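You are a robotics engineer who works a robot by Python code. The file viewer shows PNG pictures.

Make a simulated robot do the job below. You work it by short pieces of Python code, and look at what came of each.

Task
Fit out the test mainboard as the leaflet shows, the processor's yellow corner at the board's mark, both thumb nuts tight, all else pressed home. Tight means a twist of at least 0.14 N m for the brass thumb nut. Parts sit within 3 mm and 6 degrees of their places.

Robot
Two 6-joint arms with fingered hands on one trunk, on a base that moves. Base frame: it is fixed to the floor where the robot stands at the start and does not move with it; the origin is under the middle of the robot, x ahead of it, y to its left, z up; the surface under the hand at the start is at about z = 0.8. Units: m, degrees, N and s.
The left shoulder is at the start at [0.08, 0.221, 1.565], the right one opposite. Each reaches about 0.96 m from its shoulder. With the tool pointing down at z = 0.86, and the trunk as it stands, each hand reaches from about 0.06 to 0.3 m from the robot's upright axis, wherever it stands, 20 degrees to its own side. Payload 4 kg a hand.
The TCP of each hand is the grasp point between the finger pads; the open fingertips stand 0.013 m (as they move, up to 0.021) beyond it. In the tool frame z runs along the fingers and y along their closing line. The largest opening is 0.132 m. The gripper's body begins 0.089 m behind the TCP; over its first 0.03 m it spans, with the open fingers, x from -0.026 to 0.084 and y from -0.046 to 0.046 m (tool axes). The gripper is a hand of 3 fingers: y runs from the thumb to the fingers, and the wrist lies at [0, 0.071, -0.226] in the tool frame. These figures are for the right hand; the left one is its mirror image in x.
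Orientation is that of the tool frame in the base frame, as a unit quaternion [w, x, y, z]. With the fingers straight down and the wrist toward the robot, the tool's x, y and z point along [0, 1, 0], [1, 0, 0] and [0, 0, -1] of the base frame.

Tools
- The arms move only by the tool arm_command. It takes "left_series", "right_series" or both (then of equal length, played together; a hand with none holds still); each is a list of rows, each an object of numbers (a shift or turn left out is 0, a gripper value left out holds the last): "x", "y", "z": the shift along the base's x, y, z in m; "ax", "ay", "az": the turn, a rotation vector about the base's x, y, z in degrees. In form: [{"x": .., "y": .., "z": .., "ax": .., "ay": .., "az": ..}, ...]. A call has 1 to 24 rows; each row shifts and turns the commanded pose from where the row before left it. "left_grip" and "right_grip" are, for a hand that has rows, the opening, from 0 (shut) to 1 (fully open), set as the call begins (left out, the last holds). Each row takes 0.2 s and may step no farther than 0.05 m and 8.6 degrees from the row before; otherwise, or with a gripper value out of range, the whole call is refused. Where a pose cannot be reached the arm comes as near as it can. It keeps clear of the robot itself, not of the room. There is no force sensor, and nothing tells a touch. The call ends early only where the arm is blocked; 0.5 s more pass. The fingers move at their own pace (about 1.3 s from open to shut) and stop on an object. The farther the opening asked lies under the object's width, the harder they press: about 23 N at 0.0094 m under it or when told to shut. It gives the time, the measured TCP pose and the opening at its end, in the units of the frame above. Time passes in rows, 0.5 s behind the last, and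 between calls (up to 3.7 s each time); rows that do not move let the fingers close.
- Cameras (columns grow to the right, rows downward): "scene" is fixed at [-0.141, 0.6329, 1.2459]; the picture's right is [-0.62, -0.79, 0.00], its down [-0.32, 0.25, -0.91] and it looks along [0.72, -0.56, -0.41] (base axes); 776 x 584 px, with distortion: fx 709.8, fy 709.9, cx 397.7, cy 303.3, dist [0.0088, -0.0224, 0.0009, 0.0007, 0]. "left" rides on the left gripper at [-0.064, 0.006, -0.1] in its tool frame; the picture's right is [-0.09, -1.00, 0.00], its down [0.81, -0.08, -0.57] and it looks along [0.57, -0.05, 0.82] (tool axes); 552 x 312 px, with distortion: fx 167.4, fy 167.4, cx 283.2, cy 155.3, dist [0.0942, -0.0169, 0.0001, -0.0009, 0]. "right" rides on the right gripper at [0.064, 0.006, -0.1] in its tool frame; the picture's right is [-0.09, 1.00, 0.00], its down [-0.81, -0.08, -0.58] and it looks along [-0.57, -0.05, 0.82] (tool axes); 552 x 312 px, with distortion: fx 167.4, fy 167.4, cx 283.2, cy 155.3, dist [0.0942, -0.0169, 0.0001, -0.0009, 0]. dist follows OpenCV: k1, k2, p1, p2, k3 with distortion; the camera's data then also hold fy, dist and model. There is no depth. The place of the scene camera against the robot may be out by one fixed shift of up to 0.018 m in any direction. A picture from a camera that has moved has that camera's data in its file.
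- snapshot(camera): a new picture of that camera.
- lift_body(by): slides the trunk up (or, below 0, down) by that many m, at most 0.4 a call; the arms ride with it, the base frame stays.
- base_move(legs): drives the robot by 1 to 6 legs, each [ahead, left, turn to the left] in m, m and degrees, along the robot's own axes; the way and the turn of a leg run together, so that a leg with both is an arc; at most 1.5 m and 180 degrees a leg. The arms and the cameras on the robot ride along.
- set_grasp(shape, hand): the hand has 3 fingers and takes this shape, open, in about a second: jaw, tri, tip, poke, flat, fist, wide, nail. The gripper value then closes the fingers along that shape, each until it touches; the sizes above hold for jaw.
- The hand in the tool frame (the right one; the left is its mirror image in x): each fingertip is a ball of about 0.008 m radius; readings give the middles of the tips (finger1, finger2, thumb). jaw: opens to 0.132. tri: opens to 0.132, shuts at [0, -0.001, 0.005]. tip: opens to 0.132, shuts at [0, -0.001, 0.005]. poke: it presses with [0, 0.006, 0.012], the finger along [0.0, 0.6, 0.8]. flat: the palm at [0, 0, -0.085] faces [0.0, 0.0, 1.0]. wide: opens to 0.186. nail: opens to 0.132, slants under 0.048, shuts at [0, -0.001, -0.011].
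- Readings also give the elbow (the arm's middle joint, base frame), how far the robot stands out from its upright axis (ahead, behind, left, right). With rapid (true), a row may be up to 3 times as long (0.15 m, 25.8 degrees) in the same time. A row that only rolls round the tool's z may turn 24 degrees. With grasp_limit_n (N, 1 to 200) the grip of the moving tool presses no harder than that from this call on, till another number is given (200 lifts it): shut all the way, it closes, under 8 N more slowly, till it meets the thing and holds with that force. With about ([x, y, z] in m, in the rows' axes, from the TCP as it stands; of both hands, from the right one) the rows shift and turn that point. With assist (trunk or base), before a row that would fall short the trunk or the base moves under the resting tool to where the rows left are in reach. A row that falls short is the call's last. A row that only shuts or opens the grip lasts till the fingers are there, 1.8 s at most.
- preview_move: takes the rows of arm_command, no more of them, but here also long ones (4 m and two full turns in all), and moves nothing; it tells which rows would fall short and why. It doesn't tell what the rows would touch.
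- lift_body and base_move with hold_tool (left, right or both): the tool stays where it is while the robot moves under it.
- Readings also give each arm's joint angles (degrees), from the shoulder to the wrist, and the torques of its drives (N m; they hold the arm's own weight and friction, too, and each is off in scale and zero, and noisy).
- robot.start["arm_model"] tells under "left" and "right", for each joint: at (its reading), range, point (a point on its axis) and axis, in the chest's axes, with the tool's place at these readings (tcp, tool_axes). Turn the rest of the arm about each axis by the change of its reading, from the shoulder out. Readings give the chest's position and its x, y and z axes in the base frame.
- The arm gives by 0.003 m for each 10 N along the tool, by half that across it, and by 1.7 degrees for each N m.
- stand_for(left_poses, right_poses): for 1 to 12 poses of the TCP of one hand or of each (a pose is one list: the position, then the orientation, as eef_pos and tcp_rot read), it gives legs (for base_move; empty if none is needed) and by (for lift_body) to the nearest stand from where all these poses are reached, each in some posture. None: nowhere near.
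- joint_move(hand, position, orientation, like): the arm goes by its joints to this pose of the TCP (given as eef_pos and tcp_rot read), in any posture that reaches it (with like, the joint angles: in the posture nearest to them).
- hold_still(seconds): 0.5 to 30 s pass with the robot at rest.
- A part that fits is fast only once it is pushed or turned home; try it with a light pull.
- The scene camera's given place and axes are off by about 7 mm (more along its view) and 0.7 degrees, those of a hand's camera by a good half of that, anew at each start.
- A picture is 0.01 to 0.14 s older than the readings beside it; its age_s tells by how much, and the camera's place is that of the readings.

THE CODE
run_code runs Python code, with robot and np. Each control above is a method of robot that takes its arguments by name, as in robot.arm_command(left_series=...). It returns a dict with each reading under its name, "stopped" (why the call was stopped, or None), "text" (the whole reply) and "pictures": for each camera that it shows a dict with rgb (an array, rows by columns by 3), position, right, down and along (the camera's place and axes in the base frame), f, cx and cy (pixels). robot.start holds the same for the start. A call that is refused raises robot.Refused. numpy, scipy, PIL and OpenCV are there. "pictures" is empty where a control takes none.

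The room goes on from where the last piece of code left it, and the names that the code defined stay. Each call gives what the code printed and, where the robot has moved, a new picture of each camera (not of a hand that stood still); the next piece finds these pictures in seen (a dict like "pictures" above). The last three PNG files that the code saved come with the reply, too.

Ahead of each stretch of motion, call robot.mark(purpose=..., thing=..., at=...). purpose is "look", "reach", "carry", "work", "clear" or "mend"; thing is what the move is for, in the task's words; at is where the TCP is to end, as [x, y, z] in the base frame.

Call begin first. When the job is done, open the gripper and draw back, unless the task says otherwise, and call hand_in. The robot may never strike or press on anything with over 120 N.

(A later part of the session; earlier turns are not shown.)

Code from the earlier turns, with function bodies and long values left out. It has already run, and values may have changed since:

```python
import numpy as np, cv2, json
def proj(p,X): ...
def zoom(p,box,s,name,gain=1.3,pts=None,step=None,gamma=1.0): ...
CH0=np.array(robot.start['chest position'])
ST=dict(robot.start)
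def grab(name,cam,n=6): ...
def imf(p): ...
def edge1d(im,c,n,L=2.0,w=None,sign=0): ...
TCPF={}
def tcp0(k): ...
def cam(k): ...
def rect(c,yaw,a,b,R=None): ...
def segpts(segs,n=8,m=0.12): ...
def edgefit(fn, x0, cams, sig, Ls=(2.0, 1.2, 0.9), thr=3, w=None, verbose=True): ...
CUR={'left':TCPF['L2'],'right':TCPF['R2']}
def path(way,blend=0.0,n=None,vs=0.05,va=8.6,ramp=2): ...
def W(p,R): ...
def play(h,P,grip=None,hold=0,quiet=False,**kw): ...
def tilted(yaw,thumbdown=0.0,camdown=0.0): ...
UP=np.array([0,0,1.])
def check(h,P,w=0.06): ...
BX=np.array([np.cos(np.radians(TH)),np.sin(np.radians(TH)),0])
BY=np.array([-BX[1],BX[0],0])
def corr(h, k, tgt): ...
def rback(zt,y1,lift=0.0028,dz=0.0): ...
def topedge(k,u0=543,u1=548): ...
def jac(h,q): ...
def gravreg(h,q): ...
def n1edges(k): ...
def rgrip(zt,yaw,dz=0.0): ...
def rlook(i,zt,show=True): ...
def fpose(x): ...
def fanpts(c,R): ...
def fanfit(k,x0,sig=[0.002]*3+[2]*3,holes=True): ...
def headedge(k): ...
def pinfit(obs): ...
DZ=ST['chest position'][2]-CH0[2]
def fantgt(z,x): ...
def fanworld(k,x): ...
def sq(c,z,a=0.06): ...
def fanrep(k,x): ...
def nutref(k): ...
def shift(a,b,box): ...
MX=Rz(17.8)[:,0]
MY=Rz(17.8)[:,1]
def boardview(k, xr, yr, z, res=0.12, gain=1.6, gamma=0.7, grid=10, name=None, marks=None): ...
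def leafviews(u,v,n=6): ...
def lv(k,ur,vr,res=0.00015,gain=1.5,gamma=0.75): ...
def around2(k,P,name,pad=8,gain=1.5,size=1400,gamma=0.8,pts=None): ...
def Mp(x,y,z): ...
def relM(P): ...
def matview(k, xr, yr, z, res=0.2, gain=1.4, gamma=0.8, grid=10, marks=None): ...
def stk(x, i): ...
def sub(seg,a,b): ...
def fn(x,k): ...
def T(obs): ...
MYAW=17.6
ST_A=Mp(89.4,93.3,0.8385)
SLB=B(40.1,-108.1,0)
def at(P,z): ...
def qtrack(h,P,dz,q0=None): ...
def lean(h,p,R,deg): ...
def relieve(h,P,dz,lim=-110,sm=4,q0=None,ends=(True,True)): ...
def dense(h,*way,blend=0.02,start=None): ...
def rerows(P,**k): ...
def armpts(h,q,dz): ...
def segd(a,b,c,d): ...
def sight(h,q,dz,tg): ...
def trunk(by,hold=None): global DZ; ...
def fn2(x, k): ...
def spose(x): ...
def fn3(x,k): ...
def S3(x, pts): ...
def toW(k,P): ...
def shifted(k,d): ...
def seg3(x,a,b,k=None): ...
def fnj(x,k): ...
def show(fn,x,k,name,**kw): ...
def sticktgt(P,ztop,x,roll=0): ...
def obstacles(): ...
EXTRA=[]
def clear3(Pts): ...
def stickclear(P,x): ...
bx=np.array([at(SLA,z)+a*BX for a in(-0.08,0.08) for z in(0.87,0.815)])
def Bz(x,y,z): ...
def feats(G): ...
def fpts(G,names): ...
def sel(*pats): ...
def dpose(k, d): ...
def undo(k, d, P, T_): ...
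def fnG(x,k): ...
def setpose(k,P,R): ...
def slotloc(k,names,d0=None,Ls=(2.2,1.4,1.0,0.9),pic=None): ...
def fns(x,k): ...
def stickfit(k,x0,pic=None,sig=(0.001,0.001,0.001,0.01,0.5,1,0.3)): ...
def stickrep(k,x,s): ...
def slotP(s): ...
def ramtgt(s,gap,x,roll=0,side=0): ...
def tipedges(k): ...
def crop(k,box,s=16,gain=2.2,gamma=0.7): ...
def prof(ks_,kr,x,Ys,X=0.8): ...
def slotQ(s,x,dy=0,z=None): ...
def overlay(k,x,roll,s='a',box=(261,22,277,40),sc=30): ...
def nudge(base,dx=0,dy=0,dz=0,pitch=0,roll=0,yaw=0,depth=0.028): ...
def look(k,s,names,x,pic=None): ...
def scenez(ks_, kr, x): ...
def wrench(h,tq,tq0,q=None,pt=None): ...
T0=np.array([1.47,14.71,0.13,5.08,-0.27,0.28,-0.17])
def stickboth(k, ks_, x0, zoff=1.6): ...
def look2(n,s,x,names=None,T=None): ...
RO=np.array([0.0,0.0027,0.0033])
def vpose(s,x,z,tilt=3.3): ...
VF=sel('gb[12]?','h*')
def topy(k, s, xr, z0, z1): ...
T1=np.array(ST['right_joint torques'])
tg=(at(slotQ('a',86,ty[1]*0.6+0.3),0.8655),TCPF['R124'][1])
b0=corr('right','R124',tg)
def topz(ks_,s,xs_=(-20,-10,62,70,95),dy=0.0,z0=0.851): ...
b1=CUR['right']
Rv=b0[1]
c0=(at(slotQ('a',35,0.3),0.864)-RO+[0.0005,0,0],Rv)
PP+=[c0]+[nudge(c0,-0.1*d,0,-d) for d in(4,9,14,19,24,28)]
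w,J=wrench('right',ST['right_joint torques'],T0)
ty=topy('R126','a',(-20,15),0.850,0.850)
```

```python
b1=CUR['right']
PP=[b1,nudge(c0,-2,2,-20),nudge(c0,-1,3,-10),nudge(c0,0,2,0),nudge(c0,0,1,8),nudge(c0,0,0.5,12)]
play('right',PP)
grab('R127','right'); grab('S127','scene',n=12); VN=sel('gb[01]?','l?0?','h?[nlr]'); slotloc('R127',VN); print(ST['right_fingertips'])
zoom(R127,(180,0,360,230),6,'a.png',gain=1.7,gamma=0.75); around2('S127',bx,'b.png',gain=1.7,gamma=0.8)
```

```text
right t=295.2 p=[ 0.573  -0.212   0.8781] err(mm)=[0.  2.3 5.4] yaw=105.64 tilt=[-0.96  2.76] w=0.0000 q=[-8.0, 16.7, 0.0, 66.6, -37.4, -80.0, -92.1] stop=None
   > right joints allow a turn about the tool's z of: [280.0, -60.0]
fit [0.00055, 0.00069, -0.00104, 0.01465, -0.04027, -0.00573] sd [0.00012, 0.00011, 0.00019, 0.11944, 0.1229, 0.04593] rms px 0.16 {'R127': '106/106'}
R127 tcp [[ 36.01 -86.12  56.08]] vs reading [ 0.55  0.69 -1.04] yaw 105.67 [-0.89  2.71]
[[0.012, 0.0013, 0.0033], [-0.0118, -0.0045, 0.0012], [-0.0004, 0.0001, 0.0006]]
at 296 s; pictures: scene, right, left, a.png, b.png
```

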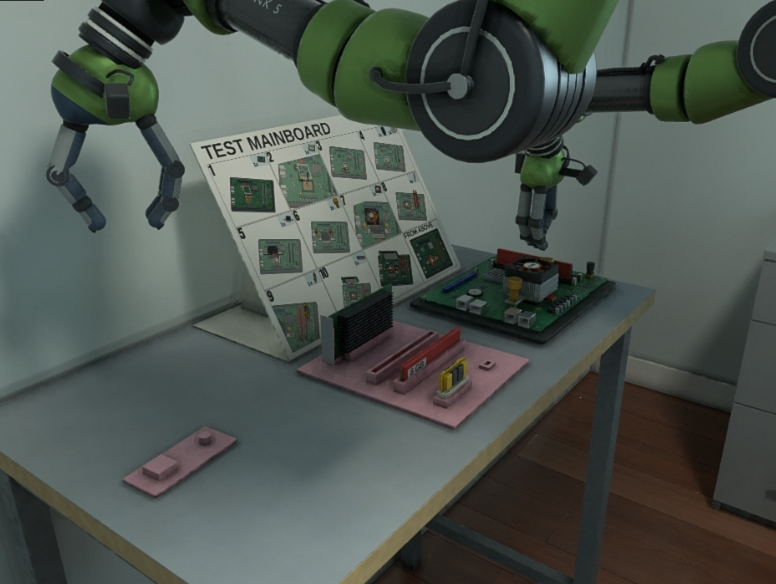

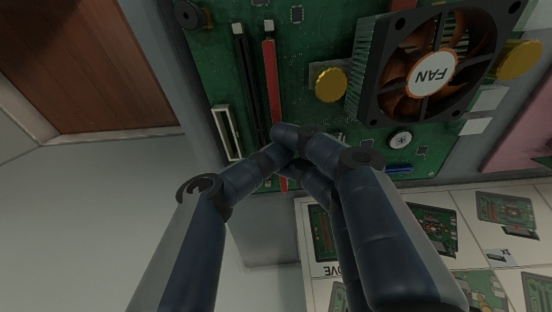

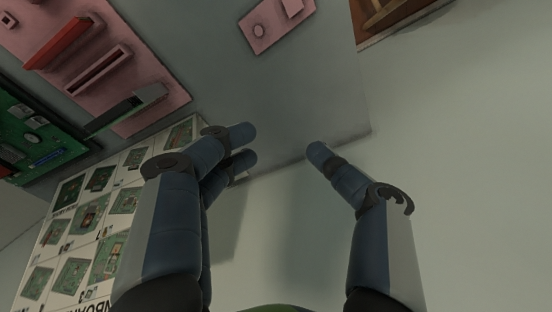

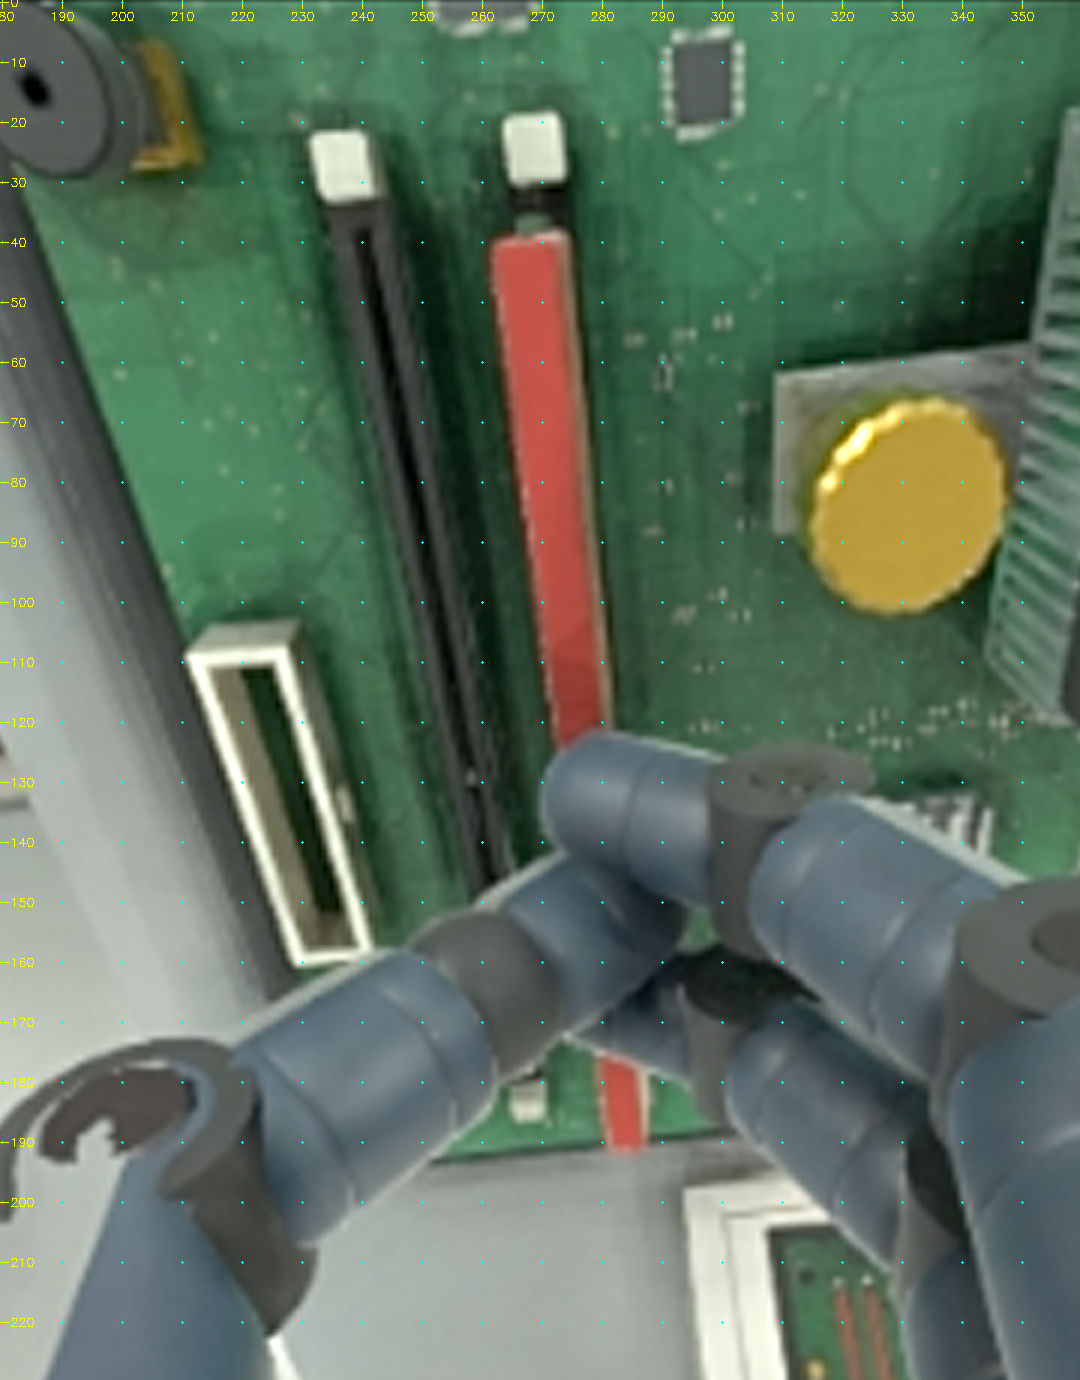

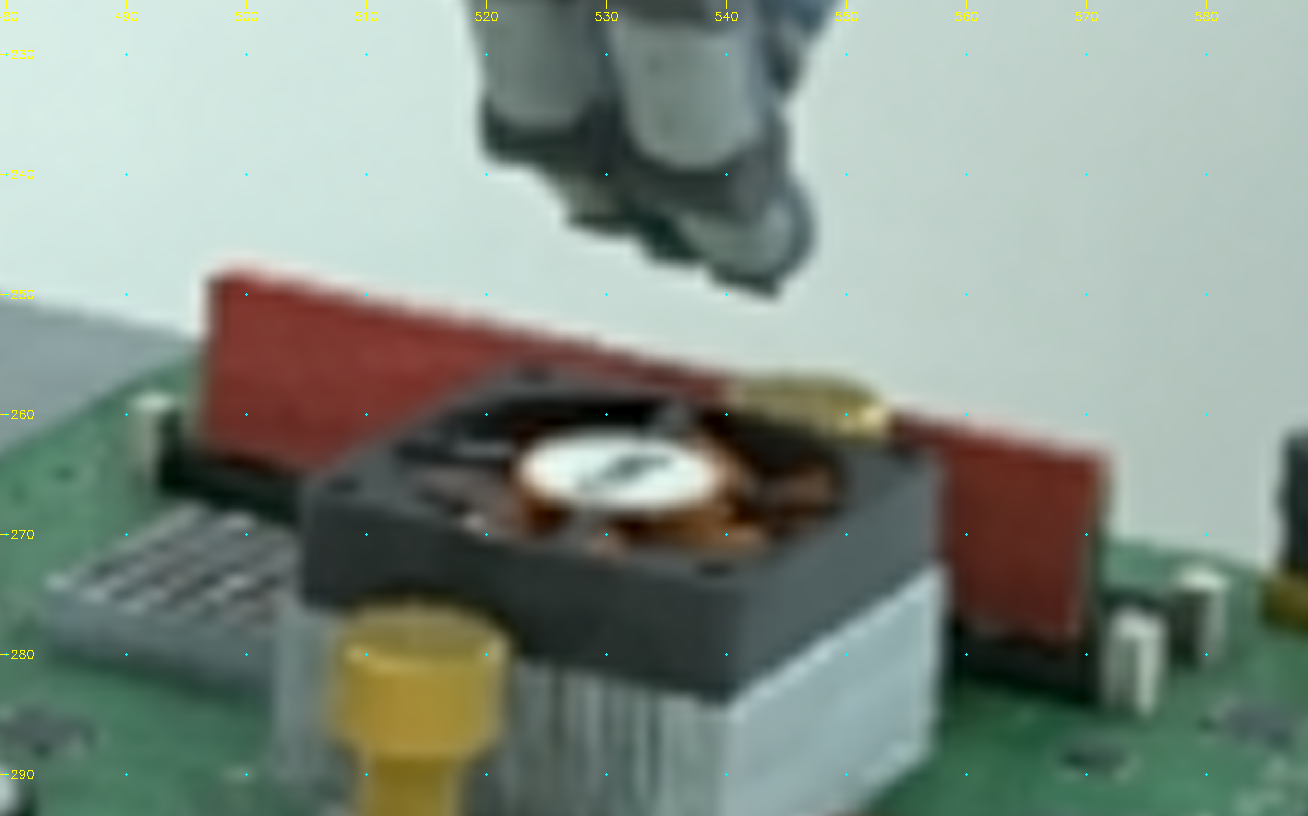

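```python
print(ST['chest position'],ST['robot x, y, heading'],DZ)
def standfit(k,ks_,s,x0=(0,-1.5,0.8503,0,0),segs=((-20,25),(88,102)),pic=None):
    # x: along, sideways, top z, pitch (near end down >0), yaw
    def Q(x,u,v,z=0):
        return slotQ(s,40.05+x[0]+u,x[1]+v+np.radians(x[4])*u,x[2]+np.radians(x[3])*u*1e-3+z*1e-3)
    def fn(x,kk):
        if kk==k:
            P,T_=segpts([(Q(x,a-40,-3.15,-0.3),Q(x,b-40,-3.15,-0.3)) for a,b in segs]+([(Q(x,a-40,3.15,-0.3),Q(x,b-40,3.15,-0.3)) for a,b in segs] if x0[1]>-1 else []),n=12,m=0.02)
            P2,T2=segpts([(Q(x,u,-3,-0.2),Q(x,u,3,-0.2)) for u in(-64.5,64.5)],n=6,m=0.2); return np.vstack([P,P2]),np.vstack([T_,T2])
        P,T_=segpts([(Q(x,a,-2.6,-0.2),Q(x,b,-2.6,-0.2)) for a,b in((-60,-42),(40,60))],n=12,m=0.02); return P-x[5]*UP,T_
    x=edgefit(fn,list(x0)+[0.0012],{k:cam(k),ks_:cam(ks_)},[2,3,0.002,2,1,0.0005],Ls=(2.5,1.6,1.0),w=np.array([0.5,-1,0.]),verbose=False)
    print('along %.2f sideways %.2f top z %.4f pitch %.2f yaw %.2f scene off %.1f'%(*x[:5],x[5]*1e3))
    if pic: P=fn(x,k)[0]; around2(k,P,pic,pts=P,pad=16)
    return x
xa=standfit('R127','S127','a',pic='a.png'); topz('S127','a',xs_=(-20,-10,50,65,80,90,98),dy=xa[1],z0=0.849)
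```

```text
[0.0046, 0.001, 1.5323] [-0.0013, -0.0026, -0.2] -0.03280000000000016
along -0.66 sideways -1.41 top z 0.8499 pitch -0.06 yaw -0.07 scene off 0.8
S127 {-20: 848.98, -10: 848.83, 50: 849.64, 65: 849.21, 80: 848.86, 90: 849.08, 98: 848.78}
at 296 s; pictures: a.png
```

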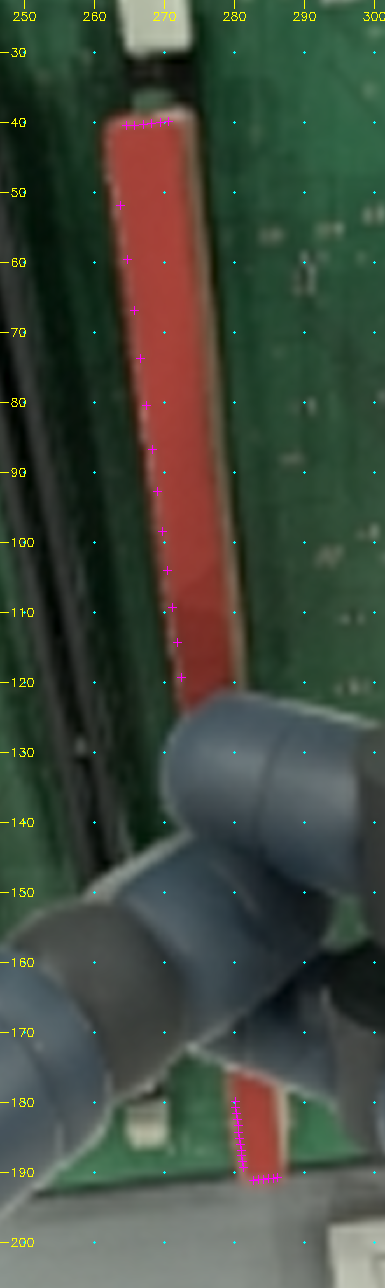

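```python
DZ=ST['chest position'][2]-CH0[2]
Rv=CUR['right'][1]
g0=corr('right','R127',(at(slotQ('a',38,0.0),0.848),TCPF['R127'][1]))
PP=[CUR['right']]*2+path([CUR['right'],g0],n=4,ramp=1)
play('right',PP,grip=0.015/0.132)
play('right',[g0,g0],grip=0.0,grasp_limit_n=12)
T2=np.array(ST['right_joint torques']); grab('S128','scene',n=12); grab('R128','right'); slotloc('R128',VN)
play('right',[g0,nudge(g0,0,0,2.5),nudge(g0,0,0,5),nudge(g0,0,0,6)])
grab('S129','scene',n=12); grab('R129','right'); slotloc('R129',VN)
w,J=wrench('right',ST['right_joint torques'],T2); print('hand pushes (BX,BY,UP) N',w[:3].round(1),'Nm',w[3:].round(2))
for n in(128,129):
    xa=standfit('R%d'%n,'S%d'%n,'a',x0=(-0.5,-0.8,0.85,0,0),segs=((-20,15),(75,102))); topz('S%d'%n,'a',xs_=(-20,-10,80,90,98),dy=xa[1],z0=0.849)
zoom(R129,(180,0,360,230),6,'a.png',gain=1.7,gamma=0.75)
```

```text
right t=300.0 p=[ 0.5756 -0.2101  0.8478] err(mm)=[0.4 4.7 3.1] yaw=105.53 tilt=[-0.95  2.76] w=0.0144 q=[-8.0, 18.7, 0.0, 58.7, -38.2, -75.4, -88.4] stop=None
   > right joints allow a turn about the tool's z of: [70.0, -70.0]
right t=301.4 p=[ 0.5756 -0.2102  0.8474] err(mm)=[0.4 4.6 2.7] yaw=105.53 tilt=[-0.95  2.76] w=0.0022 q=[-8.0, 18.7, 0.0, 58.6, -38.2, -75.3, -88.3] stop=None
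   > right joints allow a turn about the tool's z of: [70.0, -70.0]
fit [5e-05, -0.00032, 0.00038, -0.00176, -0.03667, 0.11247] sd [6e-05, 6e-05, 0.00015, 0.11738, 0.11586, 0.04346] rms px 0.17 {'R128': '106/106'}
R128 tcp [[ 38.54 -86.25  27.62]] vs reading [ 0.05 -0.32  0.38] yaw 105.67 [-0.89  2.74]
right t=302.3 p=[ 0.5747 -0.2115  0.8506] err(mm)=[-0.5  3.3 -0.1] yaw=105.53 tilt=[-0.97  2.88] w=0.0016 q=[-8.0, 18.2, 0.0, 60.1, -38.0, -76.1, -88.9] stop=None
   > right joints allow a turn about the tool's z of: [80.0, -70.0]
fit [0.00022, 0.00099, -0.00062, 0.00576, -0.05956, 0.11642] sd [7e-05, 6e-05, 0.00016, 0.11765, 0.1268, 0.04492] rms px 0.16 {'R129': '105/106'}
R129 tcp [[ 37.84 -86.03  30.15]] vs reading [ 0.22  0.99 -0.62] yaw 105.70 [-0.93  2.77]
hand pushes (BX,BY,UP) N [-3.5 -0.3 10. ] Nm [ 0.01  0.   -0.12]
along -0.73 sideways 0.36 top z 0.8501 pitch 0.11 yaw 0.01 scene off 0.7
S128 {-20: 849.94, -10: 848.96, 80: 849.05, 90: 849.39, 98: 849.3}
along -0.72 sideways 0.53 top z 0.8502 pitch 0.03 yaw 0.19 scene off 0.9
S129 {-20: 849.24, -10: 849.15, 80: 849.14, 90: 849.28, 98: 849.4}
at 302 s; pictures: scene, right, a.png
```

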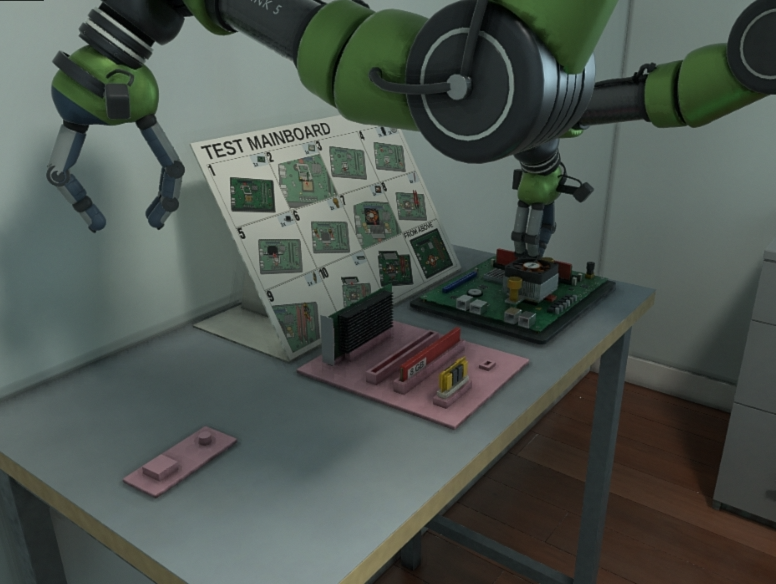

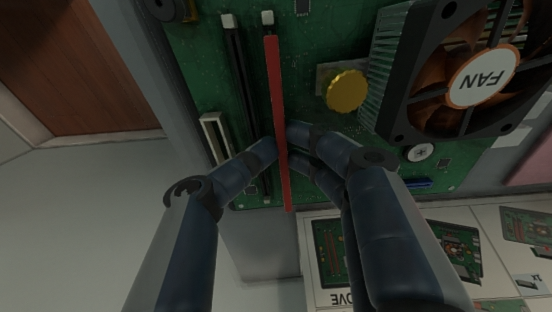

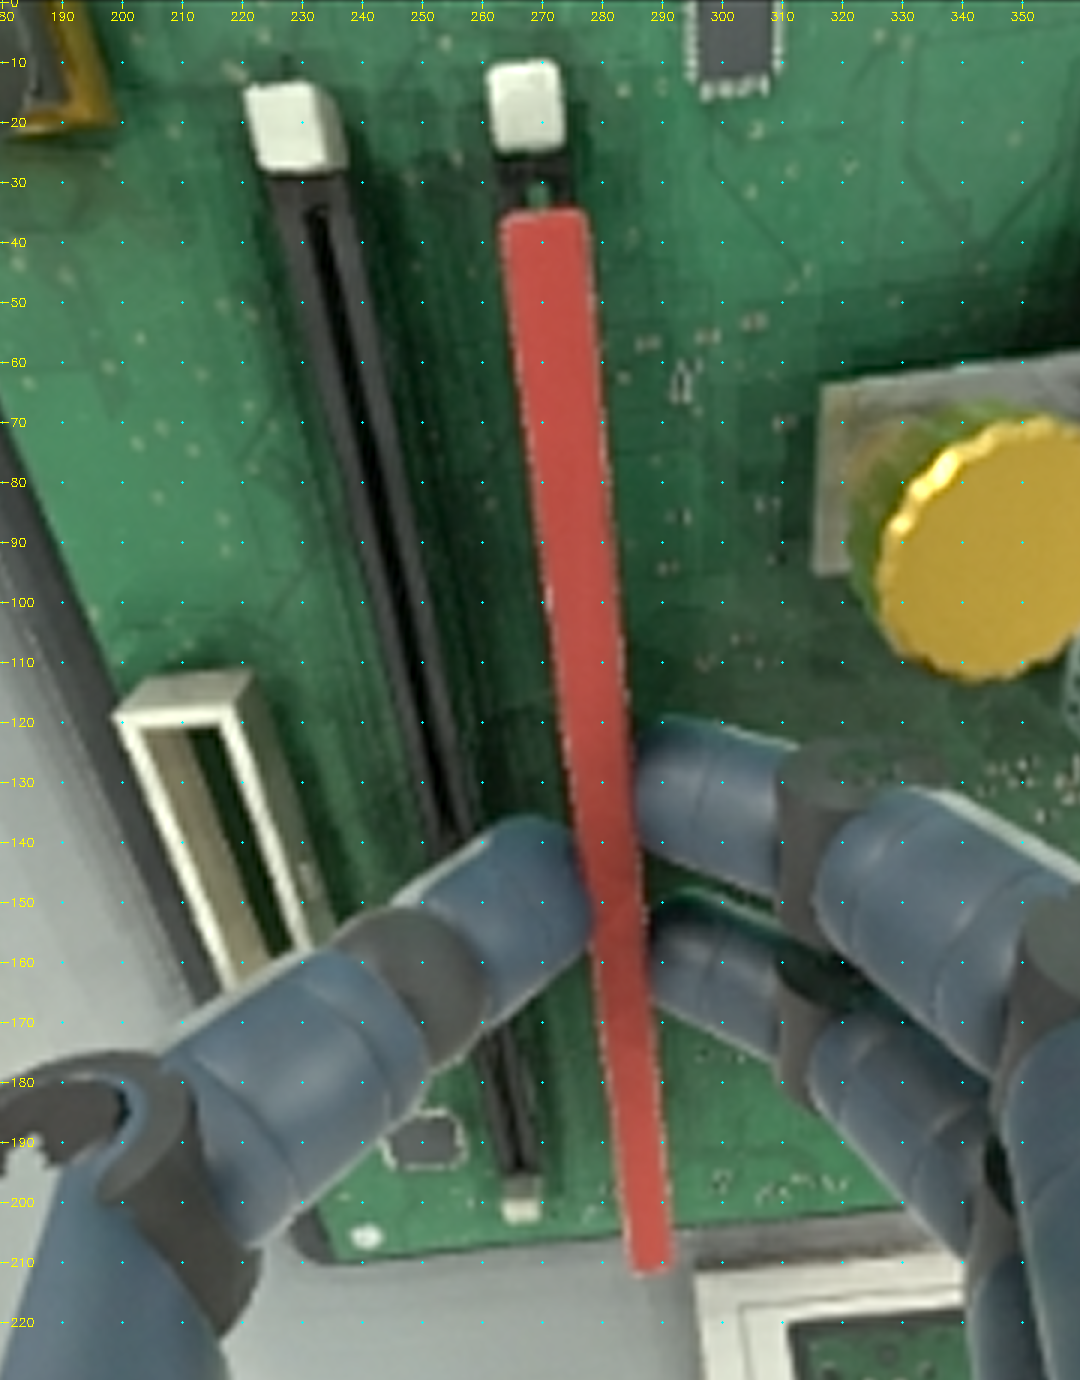

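```python
x129=stickboth('R129','S129',np.array([-0.001,-0.0007,0.0,3.0,0,0.2])); stickrep('R129',x129,'a')
robot.mark(purpose='reach',thing='RAM stick',at=at(ST_A,0.837).round(4).tolist())
g1=nudge(g0,0,0,3)
play('right',[CUR['right'],g1],grip=0.018/0.132,quiet=True)
SA=Mp(90.0,95.0,0.8385)
hov=W(at(SA,0.879)-[0.0,0.0033,0.0015],tilted(MYAW-0.3,2.9))
D=dense('right',(g1[0]+0.045*UP,g1[1]),W((0.54,-0.10,0.902),98),W((0.485,0.02,0.893),78),W((0.458,0.085,0.882),tilted(48,3)),hov,blend=0.02)
D2,d=relieve('right',D,DZ,lim=-112,sm=8); print(d.max())
PLr=rerows(D2,ramp=2); Qr=qtrack('right',PLr,DZ); print(Qr[:,5].round(0),Qr[:,3].round(0)); check('right',PLr,0.02)
def handclear(P,w=0.018):
    L=[[x,sg*(w/2+y),z] for x in(-0.02,0,0.02) for sg in(1,-1) for y,z in((0.008,0.013),(0.018,0.008),(0.03,-0.012),(0.043,-0.04))]
    return [round(clear3(p+np.array(L)@R.T)*1e3) for p,R in P]
print(handclear(PLr))
```

```text
R129 stick in tool [-1.47 -0.46 -0.35] [ 3.   -0.09  0.23  5.72] scene off 0.99
lower edge vs groove: along -0.82, across near 0.55 far 0.61 (top 0.63), height near -5.97 far -6.12; top z 0.8504
7.0
[ -75.  -77.  -83.  -89.  -95. -101. -107. -110. -111. -111. -112. -112. -112. -111. -111. -110. -109.] [58. 62. 69. 70. 70. 67. 63. 61. 63. 62. 61. 59. 56. 53. 46. 43. 43.]
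rows 16 max [0.047 8.062] leaf (np.float64(0.103), np.float64(0.234))
every row is in reach
[6, 9, 17, 15, 17, 21, 32, 43, 39, 35, 31, 28, 27, 25, 26, 26, 27]
at 303 s; pictures: scene, right
```

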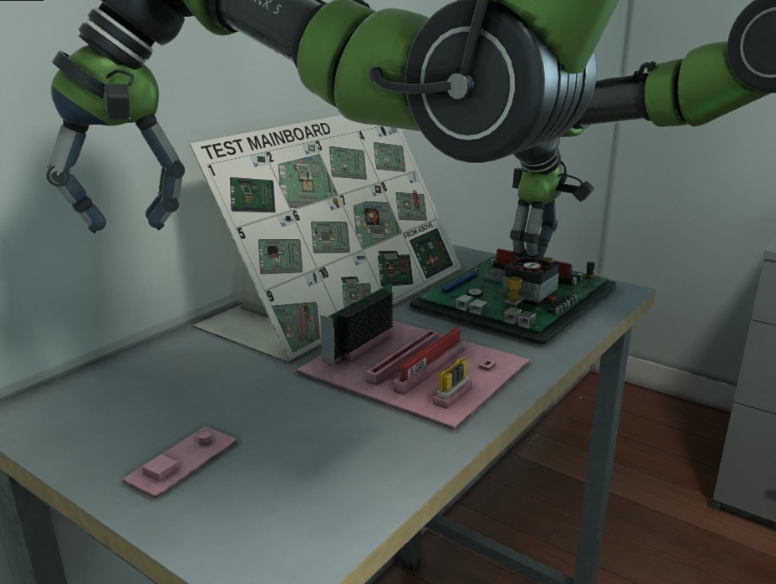

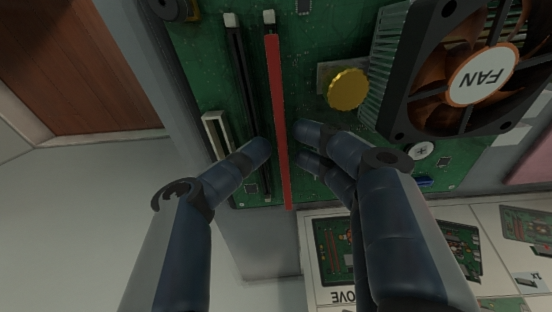

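```python
play('right',PLr)
EXTRA.append((at(slotP('a'),0),15.6,(0.134,0.007),0.851))
grab('R130','right'); grab('S130','scene',n=12); print(ST['right_fingertips'],ST['chest position'])
def fn3(x,k):
    l,n,r,f=rect(Mp(x[0],x[1],x[2]),17.8+x[3],x[4]*1e-3,0.129)
    P,T_=segpts([sub(n,0,0.35),sub(n,0.8,1),sub(f,0,0.15),sub(f,0.68,1)],n=10,m=0.08); P2,T2=segpts([l,r],n=4,m=0.3); return np.vstack([P,P2]),np.vstack([T_,T2])
x3=edgefit(fn3,[90,95,0.8387,-0.2,6.3],{'R130':cam('R130')},[3,3,0.002,1,1],Ls=(3,2.0,1.2),w=np.array([1,-1,0.]))
print('tcp',relM(tcp0('R130')[0]))
c3=np.array([s[0] for s in rect(Mp(*x3[:3]),17.8+x3[3],x3[4]*1e-3,0.129)])
zoom(R130,(150,0,400,230),6,'b.png',gain=1.5,gamma=0.8,pts=proj(cam('R130'),c3))
```

```text
right t=307.7 p=[0.4501 0.1098 0.8804] err(mm)=[-1.6  2.1  2.9] yaw=17.57 tilt=[2.38 0.53] w=0.0167 q=[-39.4, 31.9, 0.0, 43.3, 13.7, -110.1, 22.5] stop=None
   > right joints allow a turn about the tool's z of: [150.0, -200.0]
[[0.0121, 0.0169, 0.0066], [-0.0122, 0.0168, 0.0053], [0.0001, -0.0178, 0.0044]] [0.0038, 0.0026, 1.5337]
fit [88.30555, 94.71841, 0.83903, -0.35035, 6.1661] sd [0.03902, 0.06393, 0.00022, 0.04578, 0.07653] rms px 0.11 {'R130': '48/48'}
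tcp [[ 88.63  94.57 880.35]]
at 308 s; pictures: scene, right, b.png
```

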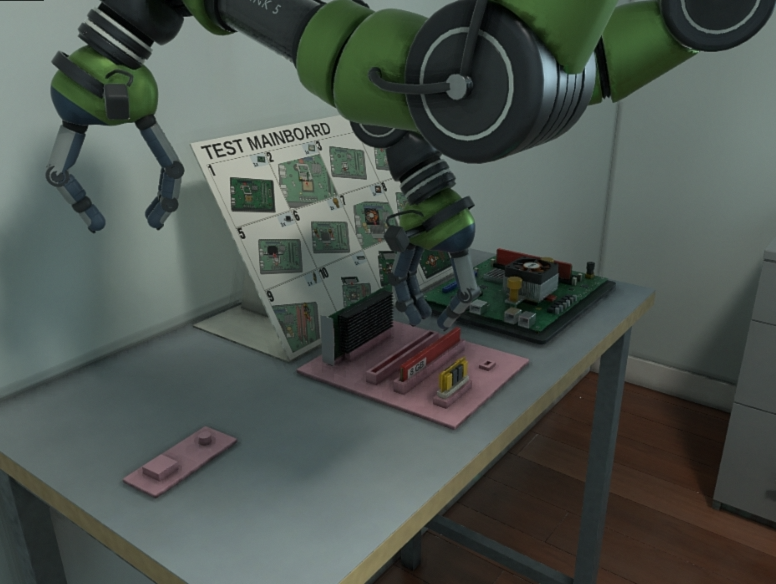

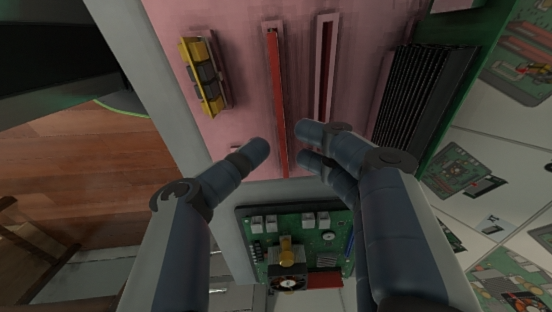

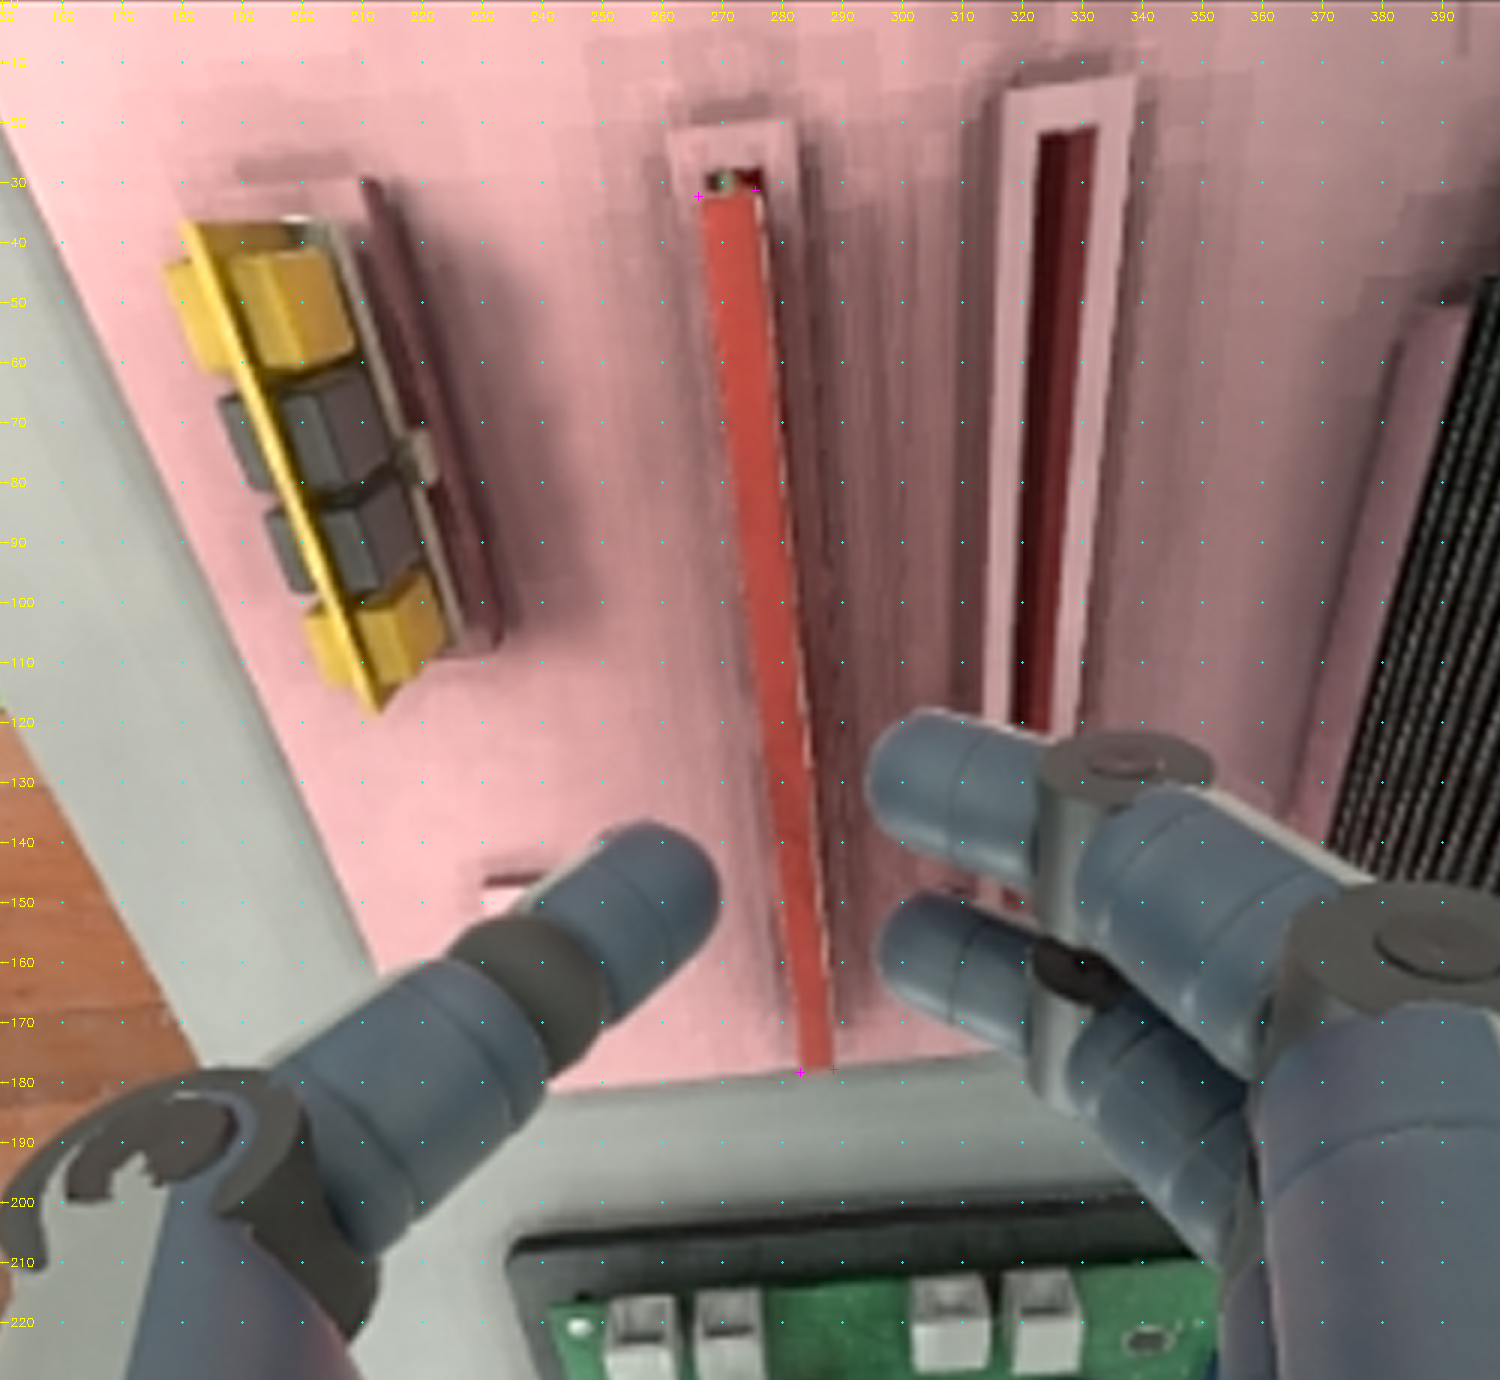

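```python
trunk(-0.043)
grab('R131','right')
x131=stickfit('R131',np.array([0,-0.0003,-0.0015,2.4,0.1,0.2]),sig=(0.002,0.002,0.002,0.01,0.05,1,0.3),pic='a.png'); print(ST['right_fingertips'])
```

```text
trunk moved -0.0408 DZ -0.0730
left t=308.9 p=[0.5532 0.4203 0.9954] err(mm)=[-1.8  0.3 -0.5] yaw=254.02 tilt=[ 0.11 -0.02] w=0.0356 q=[16.1, 15.1, 0.0, 95.0, -33.1, -86.4, -126.9] stop=None
right t=308.9 p=[0.4504 0.1106 0.8373] err(mm)=[-1.3  2.9  0.6] yaw=17.57 tilt=[2.54 0.56] w=0.0167 q=[-39.4, 32.2, 0.0, 42.2, 13.7, -109.3, 22.4] stop=None
R131 stick in tool [-0.67 -0.03 -1.33] [2.4  0.1  0.12 6.14]
[[0.0121, 0.0169, 0.0066], [-0.0122, 0.0168, 0.0053], [0.0001, -0.0178, 0.0044]]
at 309 s; pictures: scene, right, left, a.png
```

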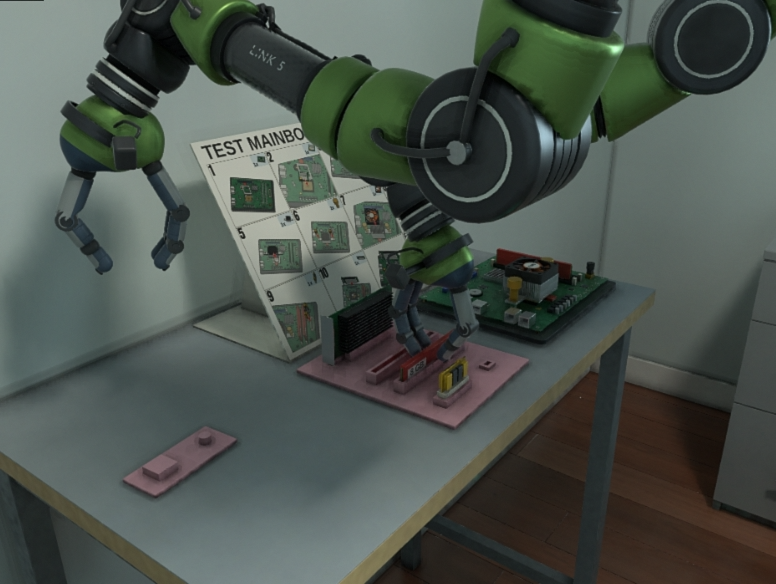

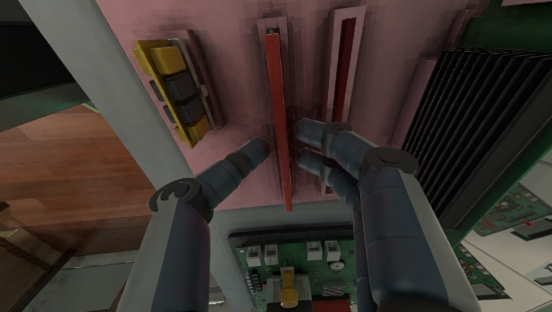

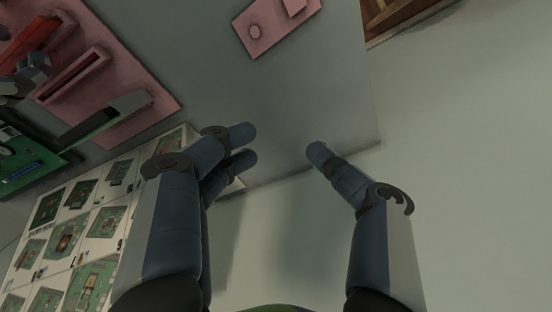

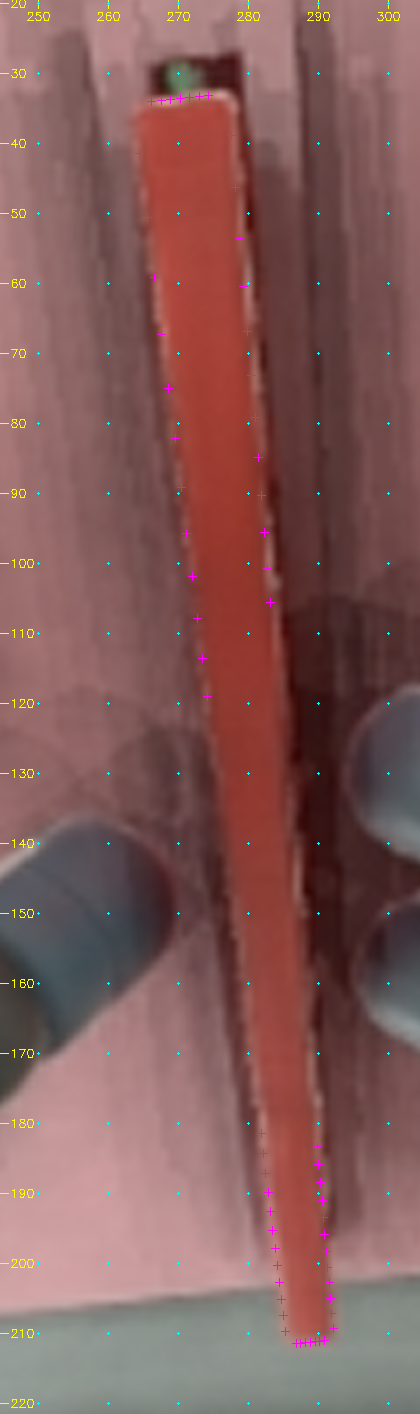

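```python
p,R=CUR['right']
play('right',[(p,R),(p+0.0005*MX,R),(p+0.0005*MX,R)],grip=0.0,grasp_limit_n=15)
grab('R132','right'); x132=stickfit('R132',x131,sig=(0.002,0.002,0.002,0.01,0.05,1,0.3)); print(ST['right_fingertips'])
assert 0.0015<ST['right_width']<0.008
robot.mark(purpose='carry',thing='RAM stick',at=at(SLB,0.853).round(4).tolist())
trunk(0.076)
grab('R133','right',n=8); grab('S133','scene',n=14); grab('L133','left',n=8); x133=stickfit('R133',x132,sig=(0.002,0.002,0.0003,0.01,0.3,1,0.3),pic='c.png')
Pt=tcp0('R133')[0]; bx2=np.array([Pt+a*MY+b*UP for a in(-0.075,0.075) for b in(0.008,-0.04)])
around2('S133',bx2,'a.png',gain=1.7,gamma=0.8); around2('L133',bx2,'b.png',gain=1.7,gamma=0.8)
```

```text
right t=310.4 p=[0.4499 0.1115 0.8379] err(mm)=[-2.2  3.7  1.2] yaw=17.50 tilt=[2.31 0.44] w=0.0025 q=[-39.4, 32.3, 0.0, 42.1, 13.6, -109.3, 22.3] stop=None
   > right joints allow a turn about the tool's z of: [150.0, -200.0]
R132 stick in tool [-0.56  0.28 -2.81] [2.4  0.1  0.1  6.25]
[[0.0119, 0.0087, 0.005], [-0.0126, 0.0089, 0.0051], [-0.0011, -0.0081, 0.0037]]
trunk moved 0.0754 DZ 0.0023
left t=311.8 p=[0.5536 0.4212 1.0712] err(mm)=[-1.4  1.2 -0.1] yaw=254.02 tilt=[ 0. -0.] w=0.0356 q=[16.1, 15.2, 0.0, 95.1, -33.0, -86.7, -127.0] stop=None
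right t=311.8 p=[0.4515 0.111  0.9144] err(mm)=[-0.6  3.2  2.3] yaw=17.67 tilt=[2.47 0.47] w=0.0026 q=[-39.4, 32.1, 0.0, 42.7, 13.7, -109.7, 22.4] stop=None
R133 stick in tool [-0.65  0.28 -2.65] [ 2.4  -0.1  -0.59  6.16]
at 312 s; pictures: scene, right, left, c.png, a.png, b.png
```

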